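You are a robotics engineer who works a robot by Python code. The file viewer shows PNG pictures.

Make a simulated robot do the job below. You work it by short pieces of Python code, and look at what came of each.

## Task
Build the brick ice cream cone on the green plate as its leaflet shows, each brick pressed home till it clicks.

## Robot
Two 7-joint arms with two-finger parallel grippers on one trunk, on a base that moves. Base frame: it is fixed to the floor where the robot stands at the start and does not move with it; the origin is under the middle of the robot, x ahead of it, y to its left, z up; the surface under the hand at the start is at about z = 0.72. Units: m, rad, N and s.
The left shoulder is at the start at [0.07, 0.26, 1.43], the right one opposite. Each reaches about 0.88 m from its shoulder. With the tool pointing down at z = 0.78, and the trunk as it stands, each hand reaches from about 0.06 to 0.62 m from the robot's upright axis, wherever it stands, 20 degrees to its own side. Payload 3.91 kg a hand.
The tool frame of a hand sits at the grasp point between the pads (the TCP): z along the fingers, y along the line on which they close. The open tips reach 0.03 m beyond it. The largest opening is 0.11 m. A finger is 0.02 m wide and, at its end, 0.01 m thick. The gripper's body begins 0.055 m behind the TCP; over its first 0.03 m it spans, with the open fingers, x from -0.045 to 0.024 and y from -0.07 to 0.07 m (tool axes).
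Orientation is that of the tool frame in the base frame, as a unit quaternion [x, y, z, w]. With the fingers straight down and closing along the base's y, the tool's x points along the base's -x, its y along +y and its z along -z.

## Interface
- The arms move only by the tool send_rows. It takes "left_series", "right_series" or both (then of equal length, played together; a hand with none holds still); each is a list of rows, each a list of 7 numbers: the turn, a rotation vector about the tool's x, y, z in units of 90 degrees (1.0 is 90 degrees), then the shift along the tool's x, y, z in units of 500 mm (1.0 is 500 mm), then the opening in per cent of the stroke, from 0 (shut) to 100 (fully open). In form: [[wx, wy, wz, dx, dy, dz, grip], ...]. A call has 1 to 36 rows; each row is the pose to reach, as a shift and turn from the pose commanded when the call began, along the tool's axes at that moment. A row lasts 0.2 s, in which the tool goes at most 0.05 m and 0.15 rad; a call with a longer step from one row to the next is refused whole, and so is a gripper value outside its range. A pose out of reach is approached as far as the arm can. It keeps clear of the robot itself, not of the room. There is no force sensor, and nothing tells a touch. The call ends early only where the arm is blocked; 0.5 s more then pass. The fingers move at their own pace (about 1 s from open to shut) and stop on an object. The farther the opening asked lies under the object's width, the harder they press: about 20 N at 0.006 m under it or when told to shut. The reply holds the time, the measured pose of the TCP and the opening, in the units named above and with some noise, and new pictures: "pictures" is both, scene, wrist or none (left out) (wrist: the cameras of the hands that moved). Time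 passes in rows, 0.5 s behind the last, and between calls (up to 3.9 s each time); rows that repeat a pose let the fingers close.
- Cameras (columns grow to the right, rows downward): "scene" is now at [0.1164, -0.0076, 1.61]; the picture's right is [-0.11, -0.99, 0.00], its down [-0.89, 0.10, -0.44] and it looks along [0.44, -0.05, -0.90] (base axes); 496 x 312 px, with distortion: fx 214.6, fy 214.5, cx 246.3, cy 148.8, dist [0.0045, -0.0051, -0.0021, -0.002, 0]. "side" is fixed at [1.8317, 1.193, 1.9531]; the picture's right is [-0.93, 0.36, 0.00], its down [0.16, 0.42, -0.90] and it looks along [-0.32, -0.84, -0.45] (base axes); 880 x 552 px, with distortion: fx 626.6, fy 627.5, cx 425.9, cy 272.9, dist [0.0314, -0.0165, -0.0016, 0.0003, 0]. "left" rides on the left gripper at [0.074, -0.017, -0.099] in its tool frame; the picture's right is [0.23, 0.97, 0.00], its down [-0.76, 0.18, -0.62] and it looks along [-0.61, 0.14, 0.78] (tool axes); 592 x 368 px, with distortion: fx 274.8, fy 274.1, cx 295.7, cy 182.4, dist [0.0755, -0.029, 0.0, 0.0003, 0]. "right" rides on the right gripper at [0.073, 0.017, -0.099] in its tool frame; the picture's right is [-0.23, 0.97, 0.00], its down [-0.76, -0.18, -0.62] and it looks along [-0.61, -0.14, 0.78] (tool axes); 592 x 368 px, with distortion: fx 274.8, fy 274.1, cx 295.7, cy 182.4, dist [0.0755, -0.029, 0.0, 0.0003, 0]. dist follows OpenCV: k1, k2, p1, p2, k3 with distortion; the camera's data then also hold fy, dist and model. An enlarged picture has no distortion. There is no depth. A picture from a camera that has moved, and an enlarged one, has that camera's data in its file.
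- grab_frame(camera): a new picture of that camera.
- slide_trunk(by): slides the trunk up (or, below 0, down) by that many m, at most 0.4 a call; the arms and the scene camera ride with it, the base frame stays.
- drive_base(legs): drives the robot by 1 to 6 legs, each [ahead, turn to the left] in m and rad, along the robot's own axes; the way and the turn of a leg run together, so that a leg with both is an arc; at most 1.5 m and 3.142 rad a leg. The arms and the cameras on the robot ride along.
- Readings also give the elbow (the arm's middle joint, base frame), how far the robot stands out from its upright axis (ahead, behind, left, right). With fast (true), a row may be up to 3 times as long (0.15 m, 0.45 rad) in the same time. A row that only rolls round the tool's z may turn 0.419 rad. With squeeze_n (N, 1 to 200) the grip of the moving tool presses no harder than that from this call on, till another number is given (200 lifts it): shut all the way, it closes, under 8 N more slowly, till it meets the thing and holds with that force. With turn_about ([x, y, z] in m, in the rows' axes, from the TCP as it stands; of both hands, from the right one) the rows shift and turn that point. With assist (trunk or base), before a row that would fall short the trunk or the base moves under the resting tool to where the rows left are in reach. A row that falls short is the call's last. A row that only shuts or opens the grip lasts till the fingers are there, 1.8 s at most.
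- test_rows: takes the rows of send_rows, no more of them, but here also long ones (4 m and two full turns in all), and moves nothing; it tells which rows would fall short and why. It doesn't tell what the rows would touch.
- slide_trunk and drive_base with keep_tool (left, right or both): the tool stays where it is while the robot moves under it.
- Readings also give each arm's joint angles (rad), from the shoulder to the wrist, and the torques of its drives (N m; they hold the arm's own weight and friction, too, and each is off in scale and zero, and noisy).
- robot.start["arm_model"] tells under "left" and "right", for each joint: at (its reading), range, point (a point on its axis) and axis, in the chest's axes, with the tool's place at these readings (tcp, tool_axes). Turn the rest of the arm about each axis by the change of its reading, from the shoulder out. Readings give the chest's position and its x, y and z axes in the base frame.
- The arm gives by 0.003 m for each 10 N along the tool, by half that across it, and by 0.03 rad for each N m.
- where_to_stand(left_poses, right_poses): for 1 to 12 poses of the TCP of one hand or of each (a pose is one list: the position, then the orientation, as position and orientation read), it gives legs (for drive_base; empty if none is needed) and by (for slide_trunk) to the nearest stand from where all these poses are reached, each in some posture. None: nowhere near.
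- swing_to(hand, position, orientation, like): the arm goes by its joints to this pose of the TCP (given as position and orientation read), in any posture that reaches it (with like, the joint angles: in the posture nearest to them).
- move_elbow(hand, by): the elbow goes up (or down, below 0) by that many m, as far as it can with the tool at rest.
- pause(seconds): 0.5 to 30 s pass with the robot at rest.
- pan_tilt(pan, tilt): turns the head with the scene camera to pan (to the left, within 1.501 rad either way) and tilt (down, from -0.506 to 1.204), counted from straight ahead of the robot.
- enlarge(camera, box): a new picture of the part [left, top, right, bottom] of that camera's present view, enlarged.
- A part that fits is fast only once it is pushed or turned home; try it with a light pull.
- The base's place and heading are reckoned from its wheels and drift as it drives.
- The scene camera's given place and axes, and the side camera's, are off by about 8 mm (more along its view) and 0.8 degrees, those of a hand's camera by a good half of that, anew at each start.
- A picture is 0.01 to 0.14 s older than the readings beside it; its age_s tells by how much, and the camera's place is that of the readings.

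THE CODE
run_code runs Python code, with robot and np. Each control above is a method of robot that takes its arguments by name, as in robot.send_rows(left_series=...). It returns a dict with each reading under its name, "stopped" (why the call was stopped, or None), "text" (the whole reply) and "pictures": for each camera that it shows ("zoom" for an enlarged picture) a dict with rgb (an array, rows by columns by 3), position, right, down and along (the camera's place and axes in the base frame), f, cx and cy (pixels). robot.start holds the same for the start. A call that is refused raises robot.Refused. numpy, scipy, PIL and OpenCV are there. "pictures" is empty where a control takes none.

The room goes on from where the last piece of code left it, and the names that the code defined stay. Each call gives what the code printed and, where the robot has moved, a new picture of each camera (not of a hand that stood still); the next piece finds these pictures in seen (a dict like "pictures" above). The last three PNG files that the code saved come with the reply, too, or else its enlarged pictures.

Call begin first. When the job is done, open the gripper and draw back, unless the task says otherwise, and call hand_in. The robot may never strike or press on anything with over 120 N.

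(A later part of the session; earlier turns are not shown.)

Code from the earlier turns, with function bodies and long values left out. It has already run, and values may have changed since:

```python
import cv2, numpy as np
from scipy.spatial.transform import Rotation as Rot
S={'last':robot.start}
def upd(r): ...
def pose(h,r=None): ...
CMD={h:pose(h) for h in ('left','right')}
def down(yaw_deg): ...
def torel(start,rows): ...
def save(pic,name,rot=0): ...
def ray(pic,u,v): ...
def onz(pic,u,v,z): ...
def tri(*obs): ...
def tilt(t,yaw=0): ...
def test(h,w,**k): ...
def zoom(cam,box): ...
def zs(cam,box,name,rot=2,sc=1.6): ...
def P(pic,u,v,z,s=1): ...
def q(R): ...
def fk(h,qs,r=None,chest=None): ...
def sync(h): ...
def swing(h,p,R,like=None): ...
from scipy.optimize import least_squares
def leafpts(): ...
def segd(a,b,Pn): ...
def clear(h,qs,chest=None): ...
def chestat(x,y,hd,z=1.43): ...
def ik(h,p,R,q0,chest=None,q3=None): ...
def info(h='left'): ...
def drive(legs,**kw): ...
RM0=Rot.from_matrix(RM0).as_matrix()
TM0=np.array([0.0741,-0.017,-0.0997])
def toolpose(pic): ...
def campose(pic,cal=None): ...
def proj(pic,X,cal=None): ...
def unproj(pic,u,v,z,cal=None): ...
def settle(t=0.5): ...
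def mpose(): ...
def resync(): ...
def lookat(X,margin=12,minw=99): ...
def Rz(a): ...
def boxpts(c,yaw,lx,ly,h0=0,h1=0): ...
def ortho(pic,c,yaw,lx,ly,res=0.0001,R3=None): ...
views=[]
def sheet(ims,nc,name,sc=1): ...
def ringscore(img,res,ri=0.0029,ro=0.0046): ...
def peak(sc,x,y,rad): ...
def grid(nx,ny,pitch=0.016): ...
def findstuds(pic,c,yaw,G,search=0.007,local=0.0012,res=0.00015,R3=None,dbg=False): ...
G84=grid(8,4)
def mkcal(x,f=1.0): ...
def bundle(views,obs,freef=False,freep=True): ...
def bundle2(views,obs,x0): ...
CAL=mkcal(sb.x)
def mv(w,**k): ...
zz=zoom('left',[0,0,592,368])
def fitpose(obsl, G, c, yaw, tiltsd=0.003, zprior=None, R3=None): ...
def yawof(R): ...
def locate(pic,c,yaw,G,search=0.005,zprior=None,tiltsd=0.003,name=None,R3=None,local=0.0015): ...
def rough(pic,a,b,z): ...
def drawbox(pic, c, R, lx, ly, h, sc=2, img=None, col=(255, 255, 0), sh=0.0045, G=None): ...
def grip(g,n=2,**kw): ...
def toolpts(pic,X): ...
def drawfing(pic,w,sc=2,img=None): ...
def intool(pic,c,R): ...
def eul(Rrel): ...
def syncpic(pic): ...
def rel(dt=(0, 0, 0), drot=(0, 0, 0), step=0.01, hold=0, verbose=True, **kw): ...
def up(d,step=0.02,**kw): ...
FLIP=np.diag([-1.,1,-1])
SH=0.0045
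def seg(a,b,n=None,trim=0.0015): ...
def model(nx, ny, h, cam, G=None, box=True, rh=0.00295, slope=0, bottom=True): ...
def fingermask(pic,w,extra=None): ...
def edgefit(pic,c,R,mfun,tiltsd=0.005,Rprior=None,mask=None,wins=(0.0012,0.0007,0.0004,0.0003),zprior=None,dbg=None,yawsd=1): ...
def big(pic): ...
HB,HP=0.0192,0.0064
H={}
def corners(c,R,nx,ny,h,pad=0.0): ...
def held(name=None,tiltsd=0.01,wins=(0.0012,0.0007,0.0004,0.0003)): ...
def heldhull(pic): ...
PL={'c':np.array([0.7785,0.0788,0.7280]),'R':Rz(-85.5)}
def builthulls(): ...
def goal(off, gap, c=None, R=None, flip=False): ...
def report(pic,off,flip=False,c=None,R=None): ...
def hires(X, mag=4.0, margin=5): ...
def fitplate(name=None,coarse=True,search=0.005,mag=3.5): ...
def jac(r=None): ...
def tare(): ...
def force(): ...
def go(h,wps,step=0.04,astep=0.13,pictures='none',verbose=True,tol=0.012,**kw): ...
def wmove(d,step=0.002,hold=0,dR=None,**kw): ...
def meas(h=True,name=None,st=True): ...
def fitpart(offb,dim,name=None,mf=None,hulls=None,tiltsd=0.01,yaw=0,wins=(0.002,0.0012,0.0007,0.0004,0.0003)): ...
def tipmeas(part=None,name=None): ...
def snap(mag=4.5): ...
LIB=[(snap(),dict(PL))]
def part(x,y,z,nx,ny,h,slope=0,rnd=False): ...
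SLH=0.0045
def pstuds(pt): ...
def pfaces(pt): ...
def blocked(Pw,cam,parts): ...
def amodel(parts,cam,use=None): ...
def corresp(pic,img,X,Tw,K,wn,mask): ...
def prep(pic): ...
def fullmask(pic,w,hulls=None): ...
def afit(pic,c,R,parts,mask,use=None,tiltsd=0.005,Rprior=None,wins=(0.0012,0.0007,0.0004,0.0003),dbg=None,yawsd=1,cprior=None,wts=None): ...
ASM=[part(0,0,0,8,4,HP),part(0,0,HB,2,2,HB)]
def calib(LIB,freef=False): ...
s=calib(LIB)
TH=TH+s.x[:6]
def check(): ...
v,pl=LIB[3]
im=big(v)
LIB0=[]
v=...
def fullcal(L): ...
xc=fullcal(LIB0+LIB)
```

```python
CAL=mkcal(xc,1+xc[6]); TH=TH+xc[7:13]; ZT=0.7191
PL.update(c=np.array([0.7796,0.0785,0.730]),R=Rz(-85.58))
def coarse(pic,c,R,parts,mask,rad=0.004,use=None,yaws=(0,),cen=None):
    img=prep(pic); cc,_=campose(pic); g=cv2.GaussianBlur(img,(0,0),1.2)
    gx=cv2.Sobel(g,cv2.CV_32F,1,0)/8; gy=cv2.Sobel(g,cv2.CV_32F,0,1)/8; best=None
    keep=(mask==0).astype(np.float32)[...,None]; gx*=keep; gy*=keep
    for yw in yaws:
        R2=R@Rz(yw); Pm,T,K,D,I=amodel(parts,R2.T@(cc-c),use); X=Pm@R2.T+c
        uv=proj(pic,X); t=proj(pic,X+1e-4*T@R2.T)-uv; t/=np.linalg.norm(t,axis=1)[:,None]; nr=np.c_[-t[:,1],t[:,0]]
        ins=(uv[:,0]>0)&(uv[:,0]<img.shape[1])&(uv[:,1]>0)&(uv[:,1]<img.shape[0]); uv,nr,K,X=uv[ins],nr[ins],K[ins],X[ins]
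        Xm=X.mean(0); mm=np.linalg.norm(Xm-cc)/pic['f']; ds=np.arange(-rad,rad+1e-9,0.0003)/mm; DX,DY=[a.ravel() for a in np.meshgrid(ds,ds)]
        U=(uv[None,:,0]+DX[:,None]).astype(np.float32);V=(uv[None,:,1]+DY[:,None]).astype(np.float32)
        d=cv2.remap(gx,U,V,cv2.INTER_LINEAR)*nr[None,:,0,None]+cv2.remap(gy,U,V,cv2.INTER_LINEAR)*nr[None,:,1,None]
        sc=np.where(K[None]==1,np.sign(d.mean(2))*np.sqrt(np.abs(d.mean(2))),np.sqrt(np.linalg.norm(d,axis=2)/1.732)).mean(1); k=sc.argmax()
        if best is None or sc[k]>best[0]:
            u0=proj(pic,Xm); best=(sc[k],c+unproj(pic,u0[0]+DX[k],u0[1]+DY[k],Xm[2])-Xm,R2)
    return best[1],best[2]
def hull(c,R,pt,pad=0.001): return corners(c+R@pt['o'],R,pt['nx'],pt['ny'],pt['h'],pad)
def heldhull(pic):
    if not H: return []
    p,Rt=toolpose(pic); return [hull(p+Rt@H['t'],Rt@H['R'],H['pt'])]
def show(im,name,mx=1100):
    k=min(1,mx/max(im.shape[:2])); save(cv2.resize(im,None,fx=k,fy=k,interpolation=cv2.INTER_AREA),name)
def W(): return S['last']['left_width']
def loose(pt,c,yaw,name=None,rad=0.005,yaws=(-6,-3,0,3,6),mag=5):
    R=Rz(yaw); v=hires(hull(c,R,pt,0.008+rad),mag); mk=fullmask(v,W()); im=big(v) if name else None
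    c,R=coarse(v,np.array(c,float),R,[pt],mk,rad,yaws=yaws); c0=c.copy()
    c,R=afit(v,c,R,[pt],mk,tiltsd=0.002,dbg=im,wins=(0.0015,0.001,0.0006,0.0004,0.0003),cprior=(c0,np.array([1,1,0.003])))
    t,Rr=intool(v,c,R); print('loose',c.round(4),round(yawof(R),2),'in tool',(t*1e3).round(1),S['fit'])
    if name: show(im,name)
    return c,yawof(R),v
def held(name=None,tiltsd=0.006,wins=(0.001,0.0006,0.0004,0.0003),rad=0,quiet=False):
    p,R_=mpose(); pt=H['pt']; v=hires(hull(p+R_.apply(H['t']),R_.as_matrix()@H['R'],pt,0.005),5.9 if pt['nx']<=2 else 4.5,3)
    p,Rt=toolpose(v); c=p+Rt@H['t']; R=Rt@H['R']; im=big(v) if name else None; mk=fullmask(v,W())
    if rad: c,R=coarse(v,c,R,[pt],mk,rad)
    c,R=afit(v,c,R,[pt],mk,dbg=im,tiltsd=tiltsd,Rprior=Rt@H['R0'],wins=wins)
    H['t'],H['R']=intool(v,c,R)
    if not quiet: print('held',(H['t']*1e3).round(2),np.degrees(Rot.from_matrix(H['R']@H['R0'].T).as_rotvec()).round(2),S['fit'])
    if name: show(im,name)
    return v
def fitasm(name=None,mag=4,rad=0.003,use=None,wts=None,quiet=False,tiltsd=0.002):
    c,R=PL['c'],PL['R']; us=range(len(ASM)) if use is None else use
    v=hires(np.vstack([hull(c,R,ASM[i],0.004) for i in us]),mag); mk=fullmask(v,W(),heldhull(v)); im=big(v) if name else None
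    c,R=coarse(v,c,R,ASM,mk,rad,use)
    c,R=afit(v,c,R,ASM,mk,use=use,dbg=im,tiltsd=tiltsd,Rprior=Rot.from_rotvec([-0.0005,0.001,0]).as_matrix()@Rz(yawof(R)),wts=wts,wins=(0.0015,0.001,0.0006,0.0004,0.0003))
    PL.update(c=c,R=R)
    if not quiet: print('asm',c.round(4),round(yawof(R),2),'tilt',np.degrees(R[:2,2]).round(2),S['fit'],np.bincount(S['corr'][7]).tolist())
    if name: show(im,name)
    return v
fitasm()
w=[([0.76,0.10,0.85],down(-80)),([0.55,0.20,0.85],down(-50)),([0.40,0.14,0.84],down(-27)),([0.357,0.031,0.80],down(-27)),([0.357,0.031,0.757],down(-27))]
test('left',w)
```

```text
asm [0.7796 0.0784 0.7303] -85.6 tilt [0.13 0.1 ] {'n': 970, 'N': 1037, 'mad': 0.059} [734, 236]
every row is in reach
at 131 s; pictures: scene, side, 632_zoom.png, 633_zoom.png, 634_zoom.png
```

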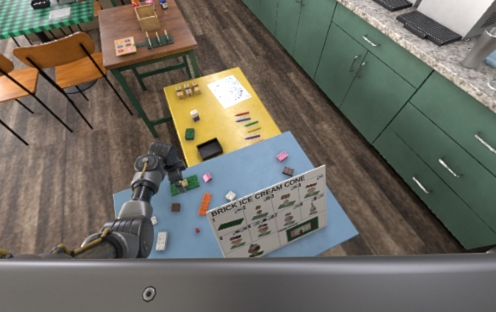

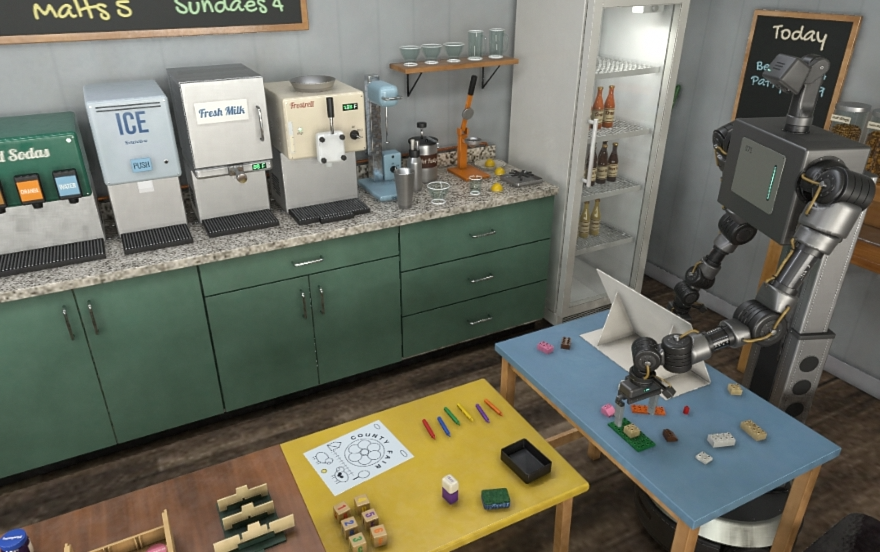

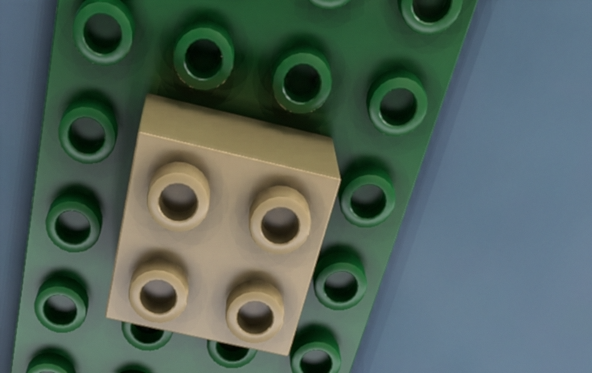

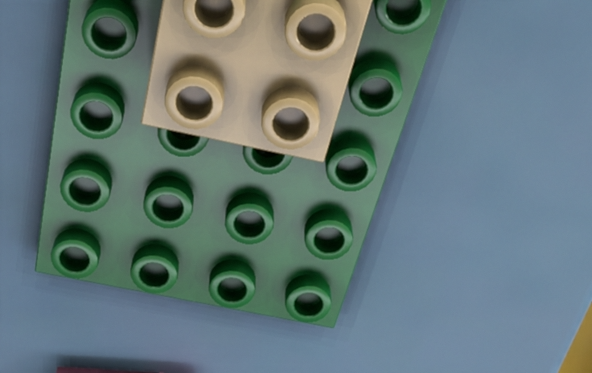

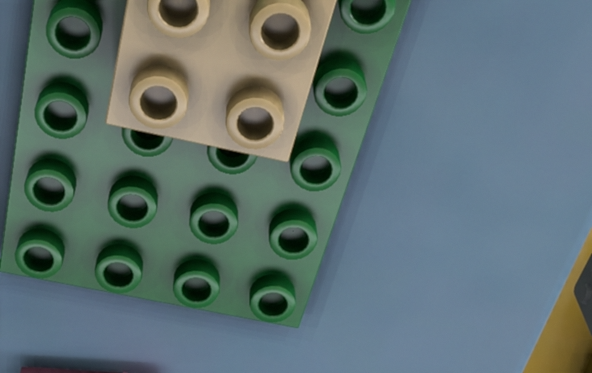

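```python
mv(w[:2]); mv(w[2:3]); mv([([0.36,0.06,0.82],down(-27))]); settle()
c,y=rough(zz,(14,150),(43,150),ZT+HB+SH); print(c,y)
P22=part(0,0,0,2,2,HB)
c,y,v=loose(P22,c,-27,'a.png',rad=0.008,yaws=range(-15,16,3))
```

```text
left at [0.5487 0.2031 0.8473] err mm [-1.3  3.1 -2.7] rot err deg [-0.15 -0.31 -0.05] w 0.1097 t 133.5
  q [-0.286, -0.199, 0.562, 1.937, -0.354, -1.587, -0.822] elbow [0.2492, 0.1375, 1.0654] clear palm 0.139 base [0.1984, -0.0588, -0.289] chest z 1.4282
left at [0.3986 0.1416 0.8397] err mm [-1.4  1.6 -0.3] rot err deg [-0.16 -0.2   0.07] w 0.1097 t 136.1
  q [-0.733, 0.033, -0.126, 2.086, 0.25, -1.342, -0.311] elbow [0.1229, 0.2465, 1.126] clear palm 0.106 base [0.1984, -0.0588, -0.289] chest z 1.43
left at [0.3593 0.0598 0.8209] err mm [-0.7 -0.2  0.9] rot err deg [-0.16 -0.2   0.07] w 0.1097 t 137.8
  q [-0.456, 0.325, -0.935, 1.946, 0.888, -1.33, -0.096] elbow [0.2304, 0.3044, 1.0922] clear fing 0.075 base [0.1984, -0.0588, -0.289] chest z 1.4294
[0.35642146 0.03121009 0.7428    ] 18.24981655640851
loose [0.3509 0.0309 0.7435] -26.72 in tool [ -4.9 -31.   75.8] {'n': 200, 'N': 200, 'mad': 0.018}
at 138 s; pictures: scene, left, side, a.png
```

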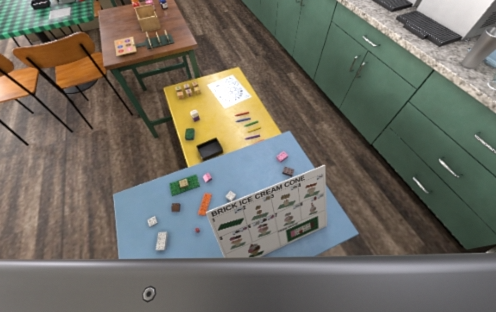

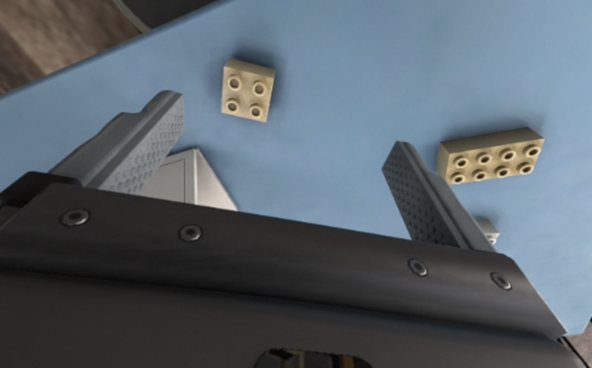

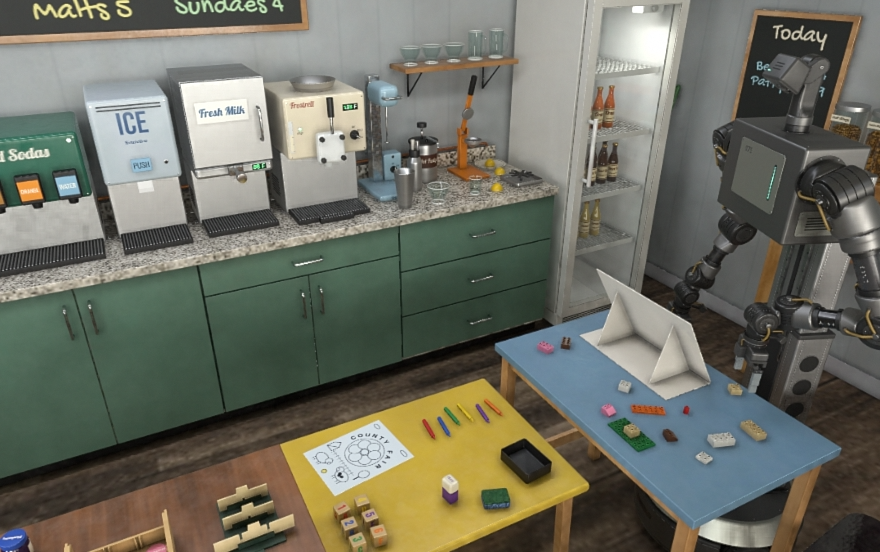

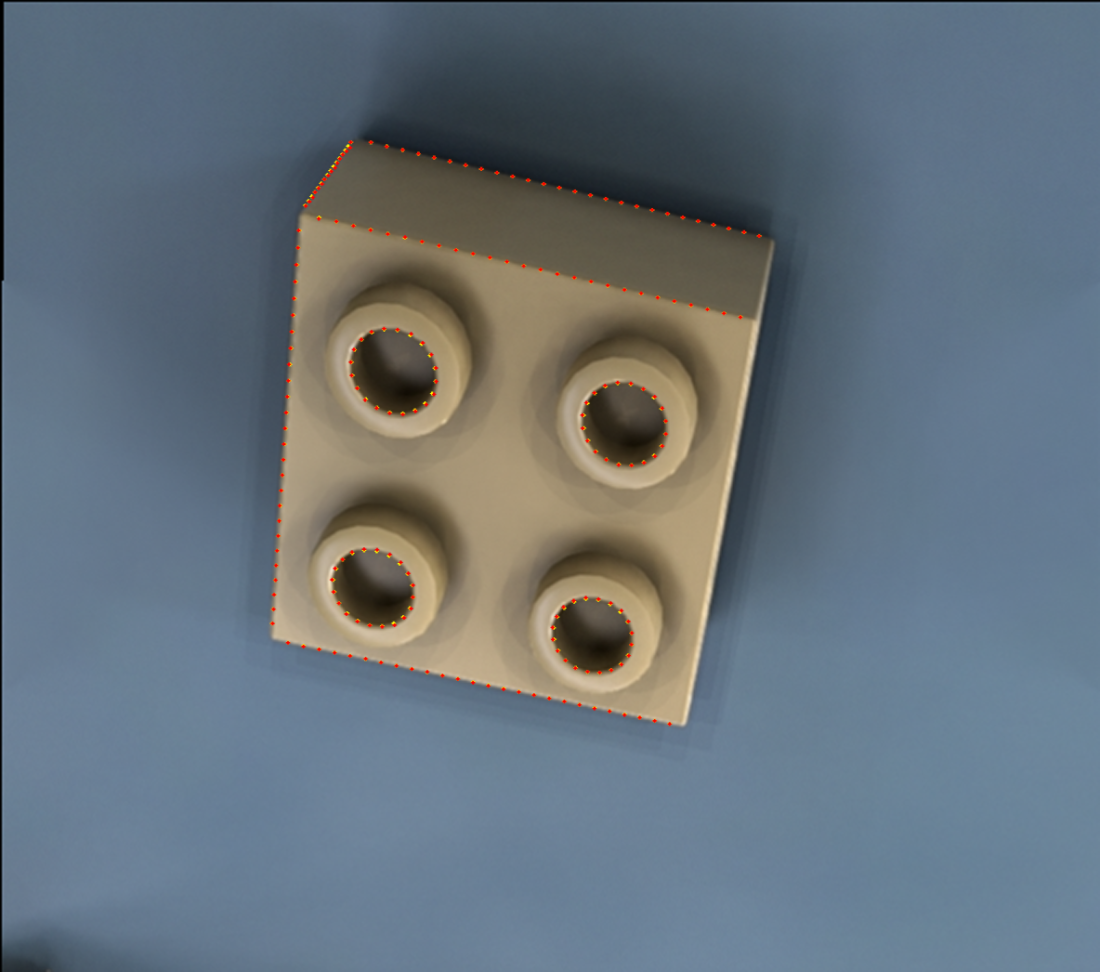

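```python
def pick(pt,c,y,v,tiph=0.005,dx=0.0,op=46,flip=False,lift=0.06,name='b.png',close=True):
    # y: the part's x axis; the tool yaw is y (or y+180 with flip). dx: grip point along the part's x
    def tp(c,y,h): return (np.array([c[0],c[1],c[2]-SH-pt['h']+h+0.03])+Rz(y)@np.array([dx,0,0]),down(y+180*flip))
    grip(op); syncpic(v)
    mv([tp(c,y,pt['h']+SH+0.008)],step=0.02); settle(); c,y,v=loose(pt,c,y,rad=0.003,yaws=(0,)); syncpic(v); tare()
    mv([tp(c,y,tiph+0.002)],step=0.01); settle(); c,y,v=loose(pt,c,y,rad=0.003,yaws=(0,)); syncpic(v)
    for k in range(3):
        mv([tp(c,y,tiph)],step=0.01,verbose=False); settle(); c,y,v=loose(pt,c,y,rad=0.003,yaws=(0,)); syncpic(v)
        e=tp(c,y,tiph)[0]-CMD['left'][0]; print('  pick err',(e*1e3).round(1),'F',force())
        if np.abs(e[:2]).max()<0.0012 and abs(e[2])<0.0008: break
    t,Rr=intool(v,c,Rz(y)); t[1]=0
    H.clear(); H.update(pt=pt,t=t,R=FLIP@Rz(180*flip),R0=FLIP@Rz(180*flip))
    if not close: return
    grip(pt['ny']*16/1.1+1); grip(0); up(0.01,step=0.005); up(lift-0.01); settle(); held(name,rad=0.002); print('width',W())
pick(P22,c,y,v)
```

```text
grip 46 width 0.0511 None
left at [0.3526 0.03   0.7838] err mm [ 1.7 -0.9  2.3] rot err deg [-0.14 -0.08 -0.1 ] w 0.0511 t 140.5
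  q [-0.476, 0.195, -0.838, 1.778, 0.737, -1.227, -0.058] elbow [0.2068, 0.2621, 1.0848] clear wrist 0.052 base [0.1984, -0.0588, -0.289] chest z 1.4294
loose [0.3509 0.0287 0.7425] -26.71 in tool [ 0.4 -0.6 39.9] {'n': 242, 'N': 242, 'mad': 0.028}
left at [0.3512 0.0325 0.7565] err mm [0.3 3.8 0.7] rot err deg [ 0.39 -0.33 -0.37] w 0.0511 t 142.6
  q [-0.497, 0.147, -0.738, 1.679, 0.597, -1.145, -0.014] elbow [0.1962, 0.2491, 1.0885] clear wrist 0.043 base [0.1984, -0.0588, -0.289] chest z 1.4294
loose [0.3509 0.0289 0.7432] -26.63 in tool [-1.1 -1.9 13.1] {'n': 234, 'N': 236, 'mad': 0.046}
  q [-0.494, 0.138, -0.735, 1.667, 0.595, -1.14, -0.009] elbow [0.2007, 0.2467, 1.0874] clear wrist 0.041 base [0.1984, -0.0588, -0.289] chest z 1.4294
loose [0.3516 0.0295 0.743 ] -26.59 in tool [ 0.3  0.  11.1] {'n': 233, 'N': 236, 'mad': 0.047}
  pick err [-0.2  0.2  0.2] F [ 0.1 -0.8 -2.5]
grip 30.09090909090909 width 0.0332 None
grip 0 width 0.0307 None
left at [0.35   0.0289 0.7642] err mm [-1.8 -0.4  0.1] rot err deg [-0.49  0.17 -0.03] w 0.0307 t 146.7
  q [-0.497, 0.152, -0.754, 1.707, 0.623, -1.166, -0.019] elbow [0.1997, 0.2513, 1.086] clear wrist 0.045 base [0.1984, -0.0588, -0.289] chest z 1.4294
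left at [0.3508 0.0282 0.8151] err mm [-1.  -1.1  1. ] rot err deg [ 0.06  0.51 -0.27] w 0.0307 t 147.8
  q [-0.353, 0.278, -1.103, 1.864, 1.073, -1.351, -0.122] elbow [0.2554, 0.2798, 1.0774] clear wrist 0.065 base [0.1984, -0.0588, -0.289] chest z 1.4294
held [ 0.35  0.21 11.01] [ 0.23 -0.19  0.15] {'n': 170, 'N': 236, 'mad': 0.031}
width 0.0307
at 148 s; pictures: scene, left, side, b.png
```

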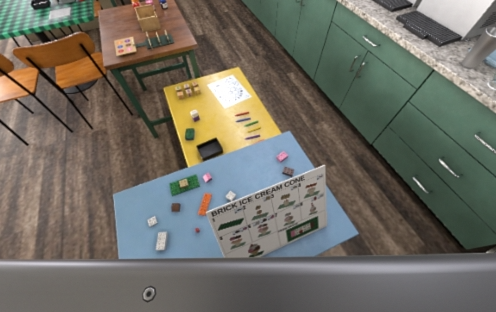

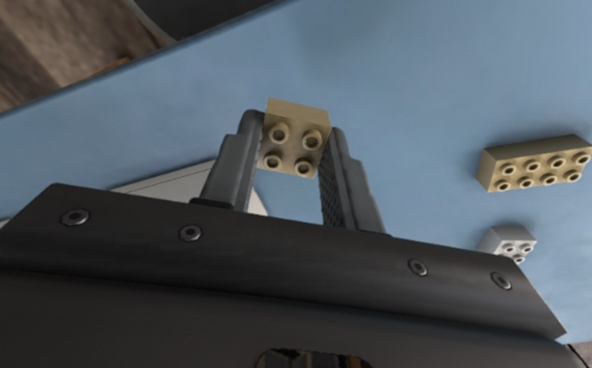

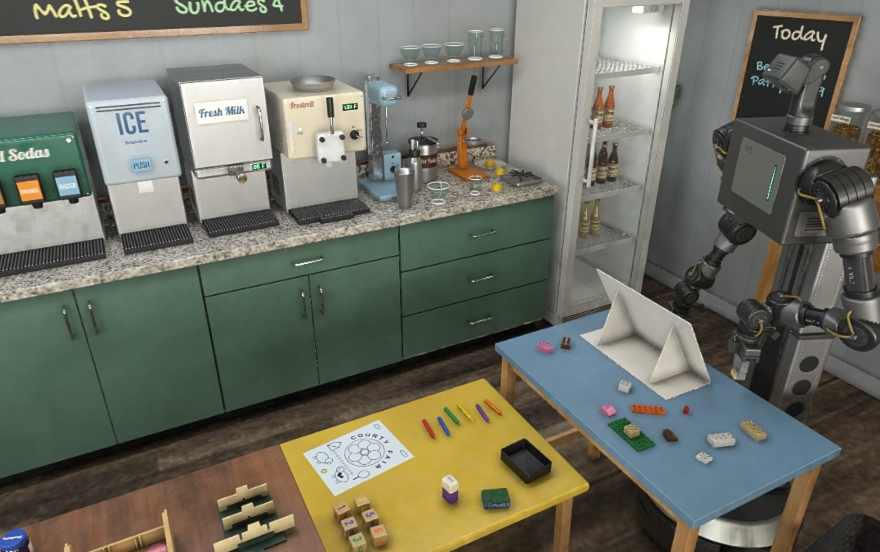

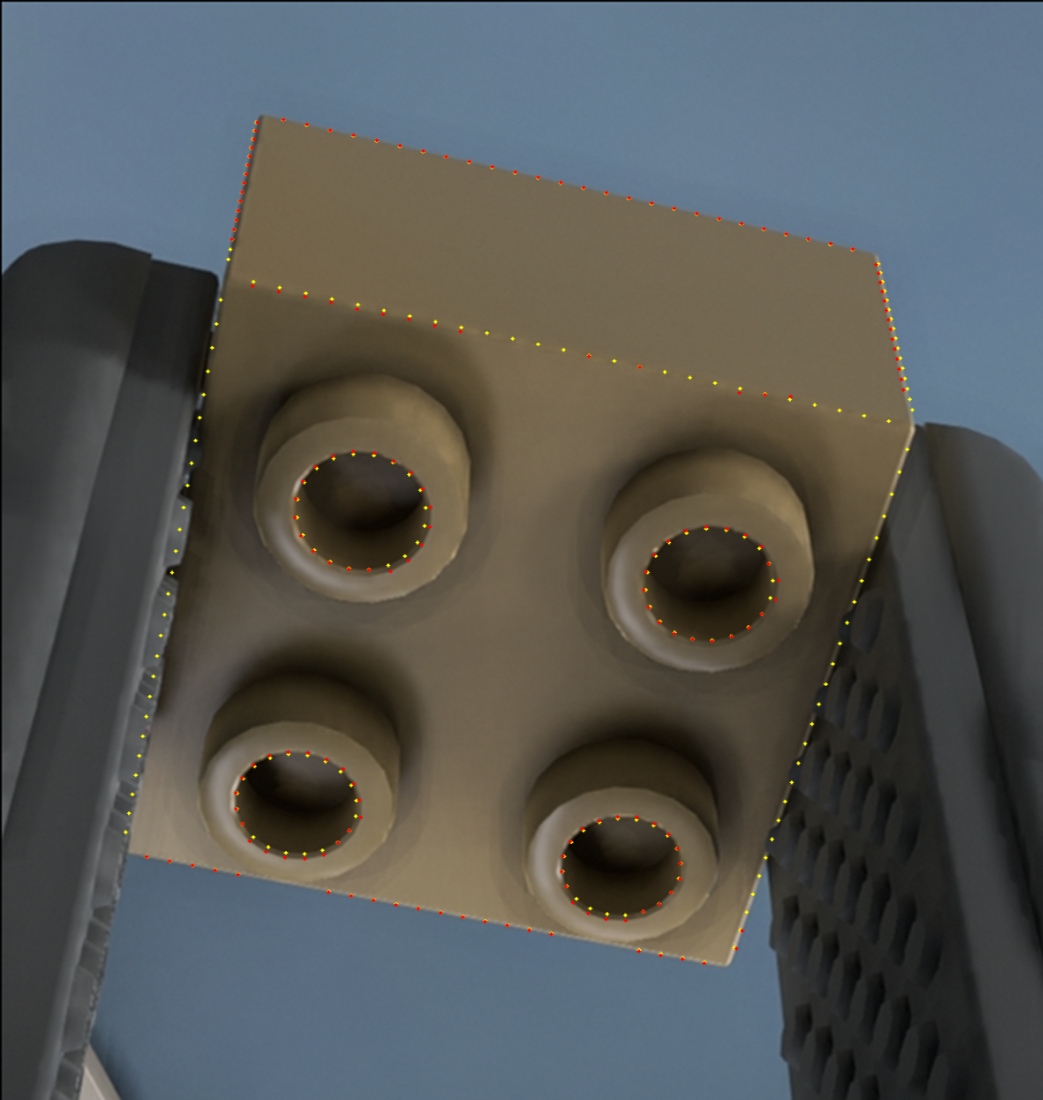

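```python
def report(pic,off,flip=False):
    c,R=PL['c'],PL['R']; p,Rt=toolpose(pic); Rb=Rt@H['R']; bot=np.array([0,0,-SH-H['pt']['h']])
    e=R.T@(p+Rt@H['t']+Rb@bot-c)-(np.array(off)+bot); er=np.degrees(Rot.from_matrix(R.T@Rb@(Rz(180) if flip else np.eye(3))).as_rotvec())
    return e,er
JOB={}
def meas(h=False,name=None,st=True):
    if st: settle()
    v=fitasm(name,quiet=True,wts=JOB.get('wts'),use=JOB.get('use')); ft=S['fit']
    if h: held()
    e,er=report(v,JOB['off'],JOB.get('flip',False))
    print('seat err mm',(e*1e3).round(2),'deg',er.round(2),'F',force(),'| plate',PL['c'].round(4),round(yawof(PL['R']),1),ft['n'],ft['mad']); return v,e,er
def correct(e,er,gap,k=1.0,rot=True,step=0.005):
    dR=Rot.from_rotvec(-PL['R']@np.radians(er)) if rot else Rot.identity()
    p,R=CMD['left']; b=R.apply(H['t']+H['R']@np.array([0,0,-SH-H['pt']['h']]))
    wmove(PL['R']@np.array([-e[0]*k,-e[1]*k,gap-e[2]])+b-dR.apply(b),step=step,dR=dR)
def approach(name='a.png'):
    settle(); tare(); v,e,er=meas(True,st=False); syncpic(v)
    correct(e,er,0.009,step=0.01); v,e,er=meas()
    correct(e,er,0.0062); v,e,er=meas(name=name); tare(); return v,e,er
JOB.update(off=(0,0,2*HB))
p,R=goal(JOB['off'],0.022)
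mv([([0.40,0.15,0.84],down(-27)),([0.55,0.20,0.85],down(-55))]); mv([([0.70,0.12,0.85],down(-80)),([p[0],p[1],0.84],R),(p,R)])
v,e,er=approach()
```

```text
left at [0.5495 0.1989 0.847 ] err mm [-0.5 -1.1 -3. ] rot err deg [-0.04  0.41 -0.18] w 0.0307 t 150.5
  q [-0.307, -0.157, 0.447, 1.929, -0.122, -1.593, -1.025] elbow [0.2473, 0.1539, 1.0646] clear palm 0.139 base [0.1984, -0.0588, -0.289] chest z 1.4307
left at [0.777  0.0782 0.7962] err mm [-2.6  0.1 -5.6] rot err deg [-0.27  0.4   0.07] w 0.0307 t 153.4
  q [0.325, 0.063, 0.058, 1.033, -0.222, -1.36, -1.059] elbow [0.4928, 0.1553, 1.0824] clear fore 0.107 base [0.1984, -0.0588, -0.289] chest z 1.4287
held [ 0.21  0.17 11.12] [ 0.03 -0.04 -0.11] {'n': 176, 'N': 236, 'mad': 0.038}
seat err mm [ 1.04 -4.13 15.85] deg [-0.25  0.04  0.4 ] F [0. 0. 0.] | plate [0.7799 0.0777 0.7297] -85.5 455 0.053
seat err mm [-0.05 -0.02  9.9 ] deg [-0.28  0.02 -0.06] F [0.2 0.6 0.1] | plate [0.7797 0.0785 0.7292] -85.5 511 0.051
seat err mm [0.33 0.63 6.57] deg [ 0.17 -0.17 -0.05] F [ 0.6  0.1 -0. ] | plate [0.7794 0.0788 0.7301] -85.5 518 0.054
at 156 s; pictures: scene, left, side, a.png
```

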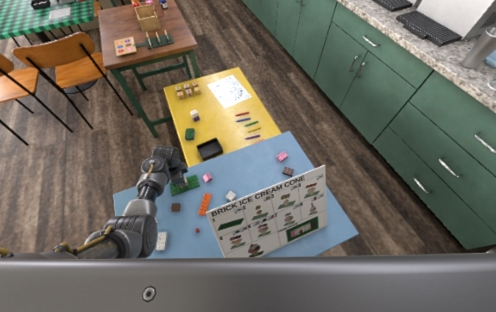

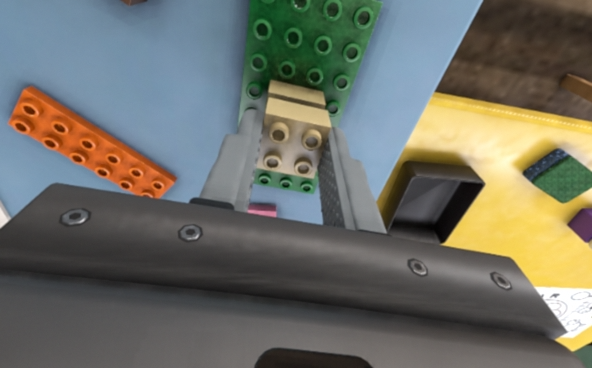

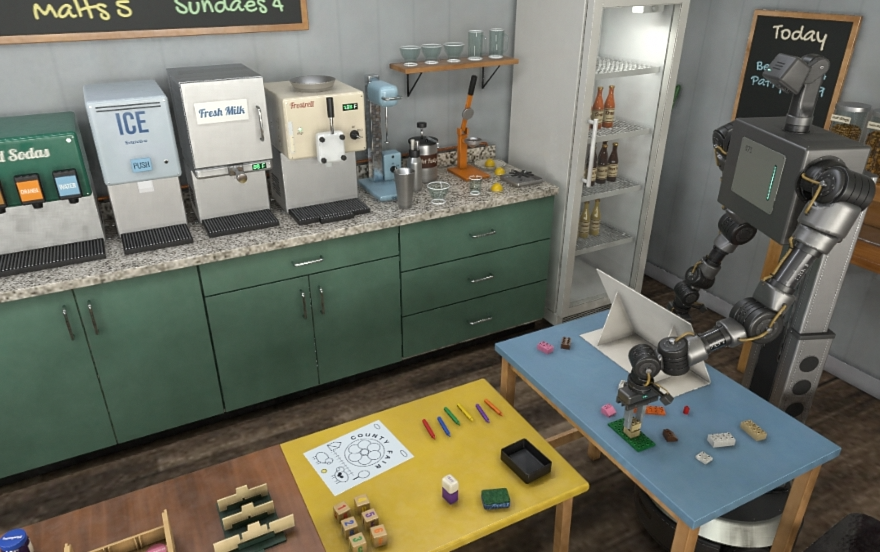

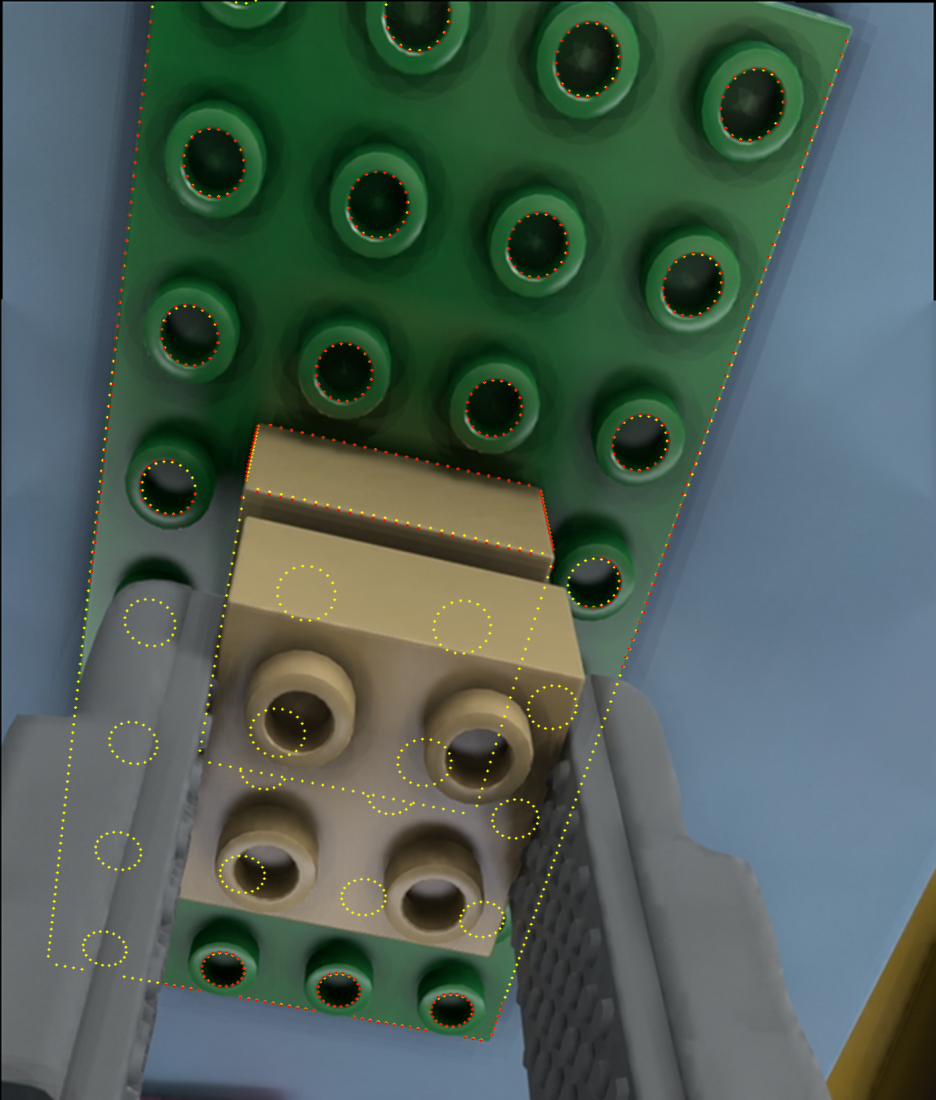

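```python
def touchdown(e,er,tries=8,tol=0.0004):
    for k in range(tries):
        correct(e,er,0.0035,rot=False,step=0.001); v,e,er=meas()
        for j in range(2):
            if force()[2]>-1.5 and e[2]>0.0038 and np.abs(e[:2]).max()<tol*1.5:
                wmove([0,0,-0.0012]); v,e,er=meas()
        if e[2]<0.0037 or np.abs(e[:2]).max()<tol: return True,e,er
        wmove(PL['R']@np.array([0,0,0.002+max(0,-force()[2])/2400])); v,e,er=meas()
    return False,e,er
ok,e,er=touchdown(e,er)
if ok:
    for k in range(4):
        wmove([0,0,-0.0025]); v,e,er=meas()
        if e[2]<0.001: break
```

```text
seat err mm [ 0.1  -0.03  3.81] deg [ 0.18 -0.16  0.11] F [-0.  -0.2 -0.8] | plate [0.781  0.0771 0.73  ] -85.7 522 0.052
seat err mm [ 0.11 -0.02  3.42] deg [ 0.19 -0.17  0.12] F [-0.2 -0.2 -2. ] | plate [0.781  0.077  0.7301] -85.7 524 0.058
seat err mm [0.12 0.01 3.03] deg [ 0.19 -0.15  0.12] F [ 1.2 -0.3 -6.8] | plate [0.7806 0.0778 0.7288] -85.8 522 0.055
seat err mm [0.11 0.01 1.22] deg [ 0.22 -0.13  0.13] F [ 2.3 -1.4 -9. ] | plate [0.7807 0.0763 0.7297] -85.7 496 0.056
seat err mm [0.12 0.01 0.14] deg [ 0.16 -0.04  0.15] F [  2.8  -1.1 -12.8] | plate [0.78   0.0773 0.7309] -85.8 492 0.046
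at 162 s; pictures: scene, left, side, 756_zoom.png, 757_zoom.png, 758_zoom.png
```

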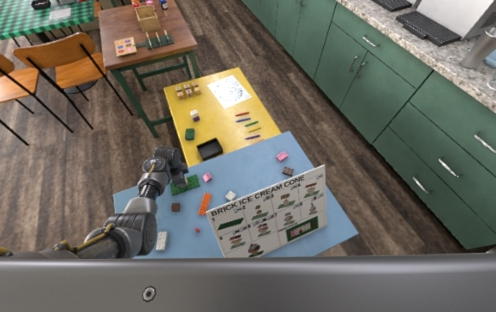

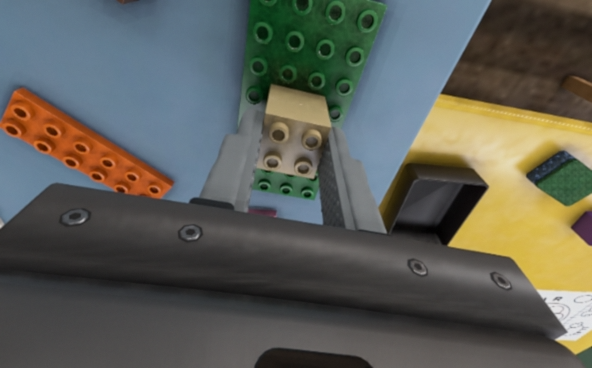

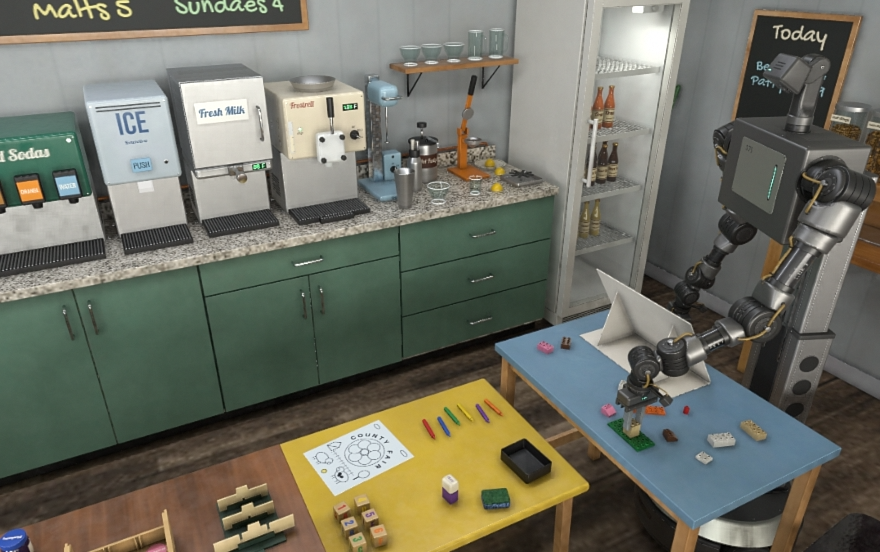

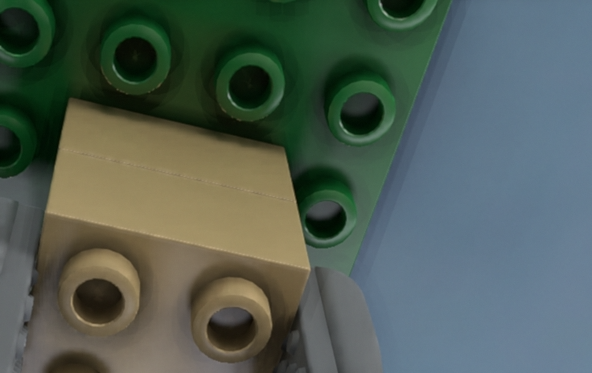

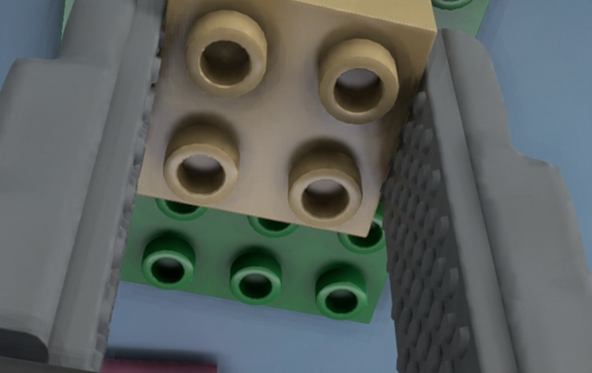

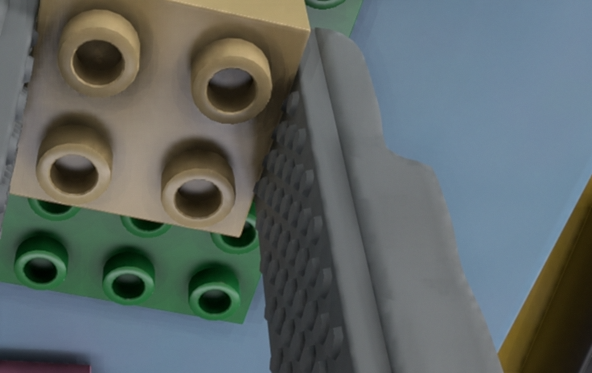

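```python
def release(op=46,lift=0.035):
    f=max(0,-force()[2]-3); wmove([0,0,f/2400],step=0.003)
    grip(op); pt=H['pt']; ASM.append(dict(pt,o=np.array(JOB['off'],float),slope=pt['slope']*(-1 if JOB.get('flip') else 1))); H.clear()
    wmove([0,0,0.02],step=0.006); up(lift-0.02)
def checkpart(i=-1,name=None,use=None):
    settle(); i=i%len(ASM); v=fitasm(use=use or [k for k in range(len(ASM)) if k!=i]); mk=fullmask(v,W())
    v=hires(hull(PL['c'],PL['R'],ASM[i],0.008),5); mk=fullmask(v,W()); im=big(v) if name else None
    c1,R1=afit(v,PL['c'],PL['R'],ASM,mk,use=[i],tiltsd=0.01,dbg=im,wins=(0.002,0.0012,0.0007,0.0004,0.0003))
    print('part',i,'off by mm',((PL['R'].T@(c1+R1@ASM[i]['o']-PL['c'])-ASM[i]['o'])*1e3).round(2),'deg',np.degrees(Rot.from_matrix(PL['R'].T@R1).as_rotvec()).round(2),S['fit'])
    if name: show(im,name)
wmove([0,0,-0.0035]); v,e,er=meas(True)
release(); checkpart()
mv([([0.74,0.10,0.86],down(-85)),([0.58,0.20,0.85],down(-85)),([0.45,0.20,0.82],down(-85))]); grip(70); settle()
P24=part(0,0,0,4,2,HB)
c,y,v=loose(P24,[0.447,0.192,ZT+HB+SH],-85,'a.png',rad=0.008,yaws=range(-15,16,3))
```

```text
held [ 0.25  0.18 11.04] [ 0.12 -0.04 -0.11] {'n': 178, 'N': 236, 'mad': 0.044}
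seat err mm [ 0.09 -0.01  0.19] deg [ 0.08 -0.01  0.15] F [  4.9  -4.2 -23.3] | plate [0.7801 0.0773 0.7308] -85.8 493 0.047
grip 46 width 0.051 None
left at [0.7797 0.0775 0.8162] err mm [ 0.7 -0.5  3.5] rot err deg [ 0.06  0.03 -0.27] w 0.051 t 166.9
  q [0.311, 0.049, 0.075, 1.121, -0.192, -1.428, -1.105] elbow [0.4882, 0.1521, 1.0806] clear fore 0.107 base [0.1984, -0.0588, -0.289] chest z 1.4299
asm [0.7811 0.0766 0.7293] -85.87 tilt [0.08 0.19] {'n': 736, 'N': 870, 'mad': 0.061} [652, 84]
part 2 off by mm [ 0.1  -0.04  0.24] deg [ 0.24 -0.1   0.32] {'n': 222, 'N': 242, 'mad': 0.054}
left at [0.4526 0.2    0.8256] err mm [2.6 0.  5.6] rot err deg [ 0.08  0.08 -0.22] w 0.051 t 172.6
  q [0.141, 0.96, -1.292, 1.976, -0.672, -0.949, 0.775] elbow [0.4654, 0.4383, 1.1913] clear wrist 0.156 base [0.1984, -0.0588, -0.289] chest z 1.4306
grip 70 width 0.0765 None
loose [0.4493 0.1962 0.7433] -92.04 in tool [-2.7 -3.8 81.4] {'n': 307, 'N': 307, 'mad': 0.03}
at 174 s; pictures: scene, left, side, a.png
```

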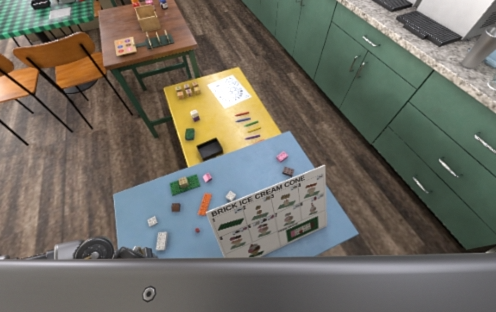

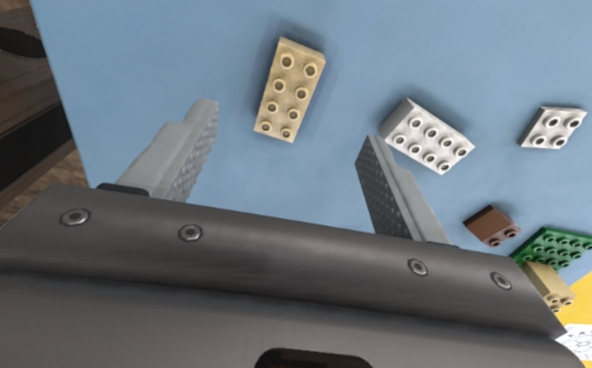

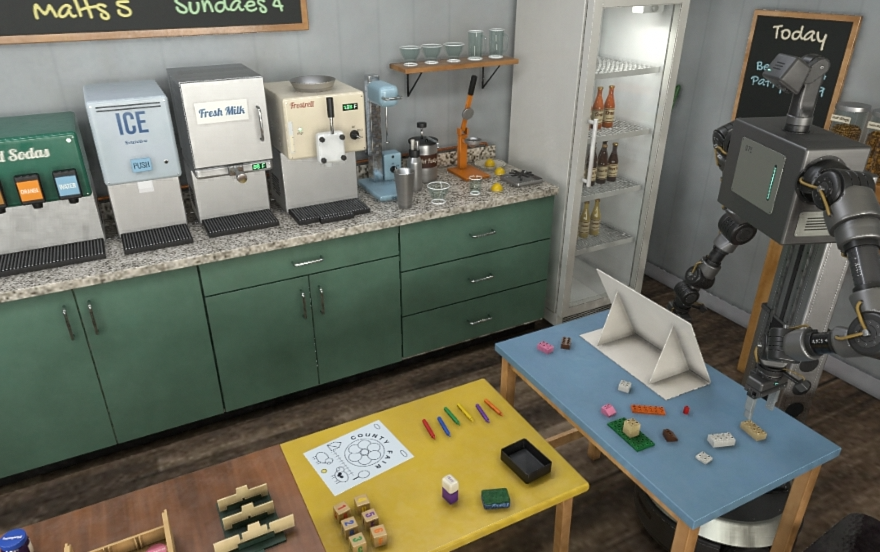

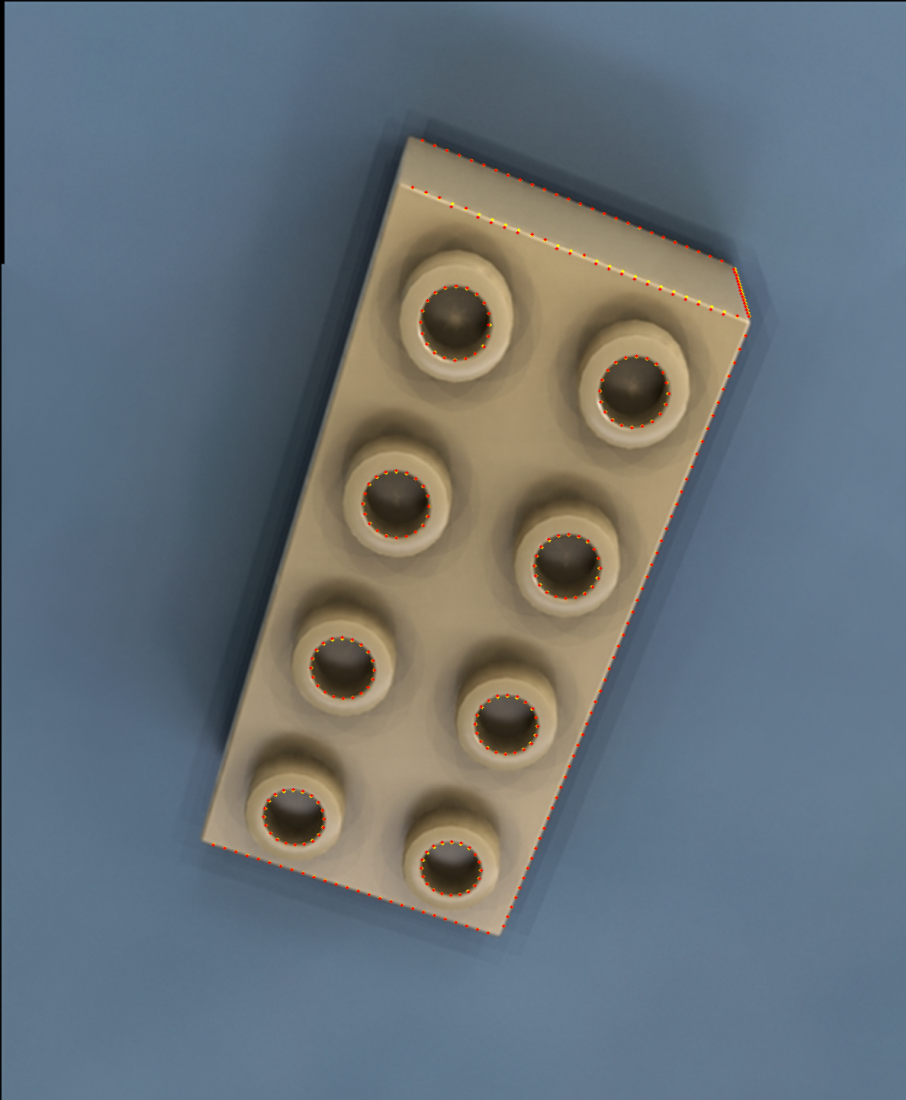

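```python
pick(P24,c,y,v)
JOB.clear(); JOB.update(off=(0,0,3*HB))
p,R=goal(JOB['off'],0.025)
mv([([0.56,0.20,0.86],down(-87))]); mv([([0.70,0.12,0.87],down(-86)),([p[0],p[1],0.86],R),(p,R)])
v,e,er=approach()
```

```text
grip 46 width 0.0505 None
left at [0.4497 0.1978 0.7806] err mm [ 0.4  1.6 -0.7] rot err deg [ 0.08 -0.08 -0.22] w 0.0505 t 176.4
  q [0.124, 0.895, -1.349, 1.815, -0.482, -0.895, 0.492] elbow [0.4586, 0.4269, 1.1728] clear wrist 0.154 base [0.1984, -0.0588, -0.289] chest z 1.4294
loose [0.4487 0.1971 0.742 ] -92.11 in tool [-0.8 -0.1 36.7] {'n': 371, 'N': 371, 'mad': 0.044}
left at [0.4491 0.1976 0.7563] err mm [0.4 0.5 1. ] rot err deg [-0.32  0.01 -0.  ] w 0.0505 t 177.9
  q [0.115, 0.857, -1.361, 1.719, -0.414, -0.841, 0.428] elbow [0.453, 0.4156, 1.1613] clear wrist 0.154 base [0.1984, -0.0588, -0.289] chest z 1.4294
loose [0.4485 0.1974 0.7425] -92.0 in tool [-0.5  0.4 12.6] {'n': 365, 'N': 366, 'mad': 0.049}
  q [0.117, 0.855, -1.361, 1.714, -0.414, -0.84, 0.426] elbow [0.454, 0.4155, 1.1619] clear wrist 0.154 base [0.1984, -0.0588, -0.289] chest z 1.4294
loose [0.4502 0.1961 0.7429] -91.94 in tool [-0.3 -0.6 11.5] {'n': 366, 'N': 366, 'mad': 0.047}
  pick err [-0.6 -0.3 -0.2] F [-0.2 -0.2 -2.1]
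grip 30.09090909090909 width 0.0326 None
grip 0 width 0.0306 None
left at [0.4492 0.1967 0.7645] err mm [-1.7  0.4  0.1] rot err deg [-0.17 -0.09 -0.1 ] w 0.0306 t 182.0
  q [0.117, 0.871, -1.353, 1.752, -0.438, -0.857, 0.447] elbow [0.455, 0.4171, 1.1667] clear wrist 0.154 base [0.1984, -0.0588, -0.289] chest z 1.4294
left at [0.4498 0.1989 0.8169] err mm [-1.1  2.6  2.5] rot err deg [ 0.08 -0.02 -0.26] w 0.0306 t 183.0
  q [0.148, 0.951, -1.339, 1.951, -0.595, -0.944, 0.611] elbow [0.4642, 0.4375, 1.1893] clear wrist 0.155 base [0.1984, -0.0588, -0.289] chest z 1.4291
held [-0.32  0.21 11.38] [ 0.05  0.04 -0.11] {'n': 300, 'N': 366, 'mad': 0.039}
width 0.0306
left at [0.5583 0.2025 0.861 ] err mm [-1.7  2.5  1. ] rot err deg [ 0.41 -0.07 -0.08] w 0.0306 t 184.6
  q [0.375, 0.969, -1.194, 1.922, -1.051, -0.77, 0.948] elbow [0.5192, 0.4238, 1.2127] clear wrist 0.151 base [0.1984, -0.0588, -0.289] chest z 1.4281
left at [0.7801 0.078  0.824 ] err mm [-0.9  0.8  0.7] rot err deg [ 0.14  0.04 -0.05] w 0.0306 t 186.9
  q [0.792, 0.452, -1.196, 0.922, -1.094, -0.51, 0.565] elbow [0.6304, 0.2316, 1.1896] clear palm 0.185 base [0.1984, -0.0588, -0.289] chest z 1.4282
held [-0.36  0.2  11.4 ] [ 0.09  0.1  -0.08] {'n': 301, 'N': 366, 'mad': 0.041}
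seat err mm [-0.23 -1.18 23.16] deg [-0.11  0.18 -0.19] F [0. 0. 0.] | plate [0.7791 0.0754 0.7295] -85.7 336 0.064
seat err mm [ 0.12 -0.14  8.35] deg [ 0.33  0.04 -0.11] F [-0.1  0.  -0.5] | plate [0.7807 0.0775 0.7298] -85.7 328 0.062
seat err mm [ 0.16 -0.    6.26] deg [-0.31 -0.28  0.38] F [-0.1 -0.3 -1.2] | plate [0.782  0.077  0.7291] -85.8 316 0.061
at 190 s; pictures: scene, left, side, b.png, a.png
```

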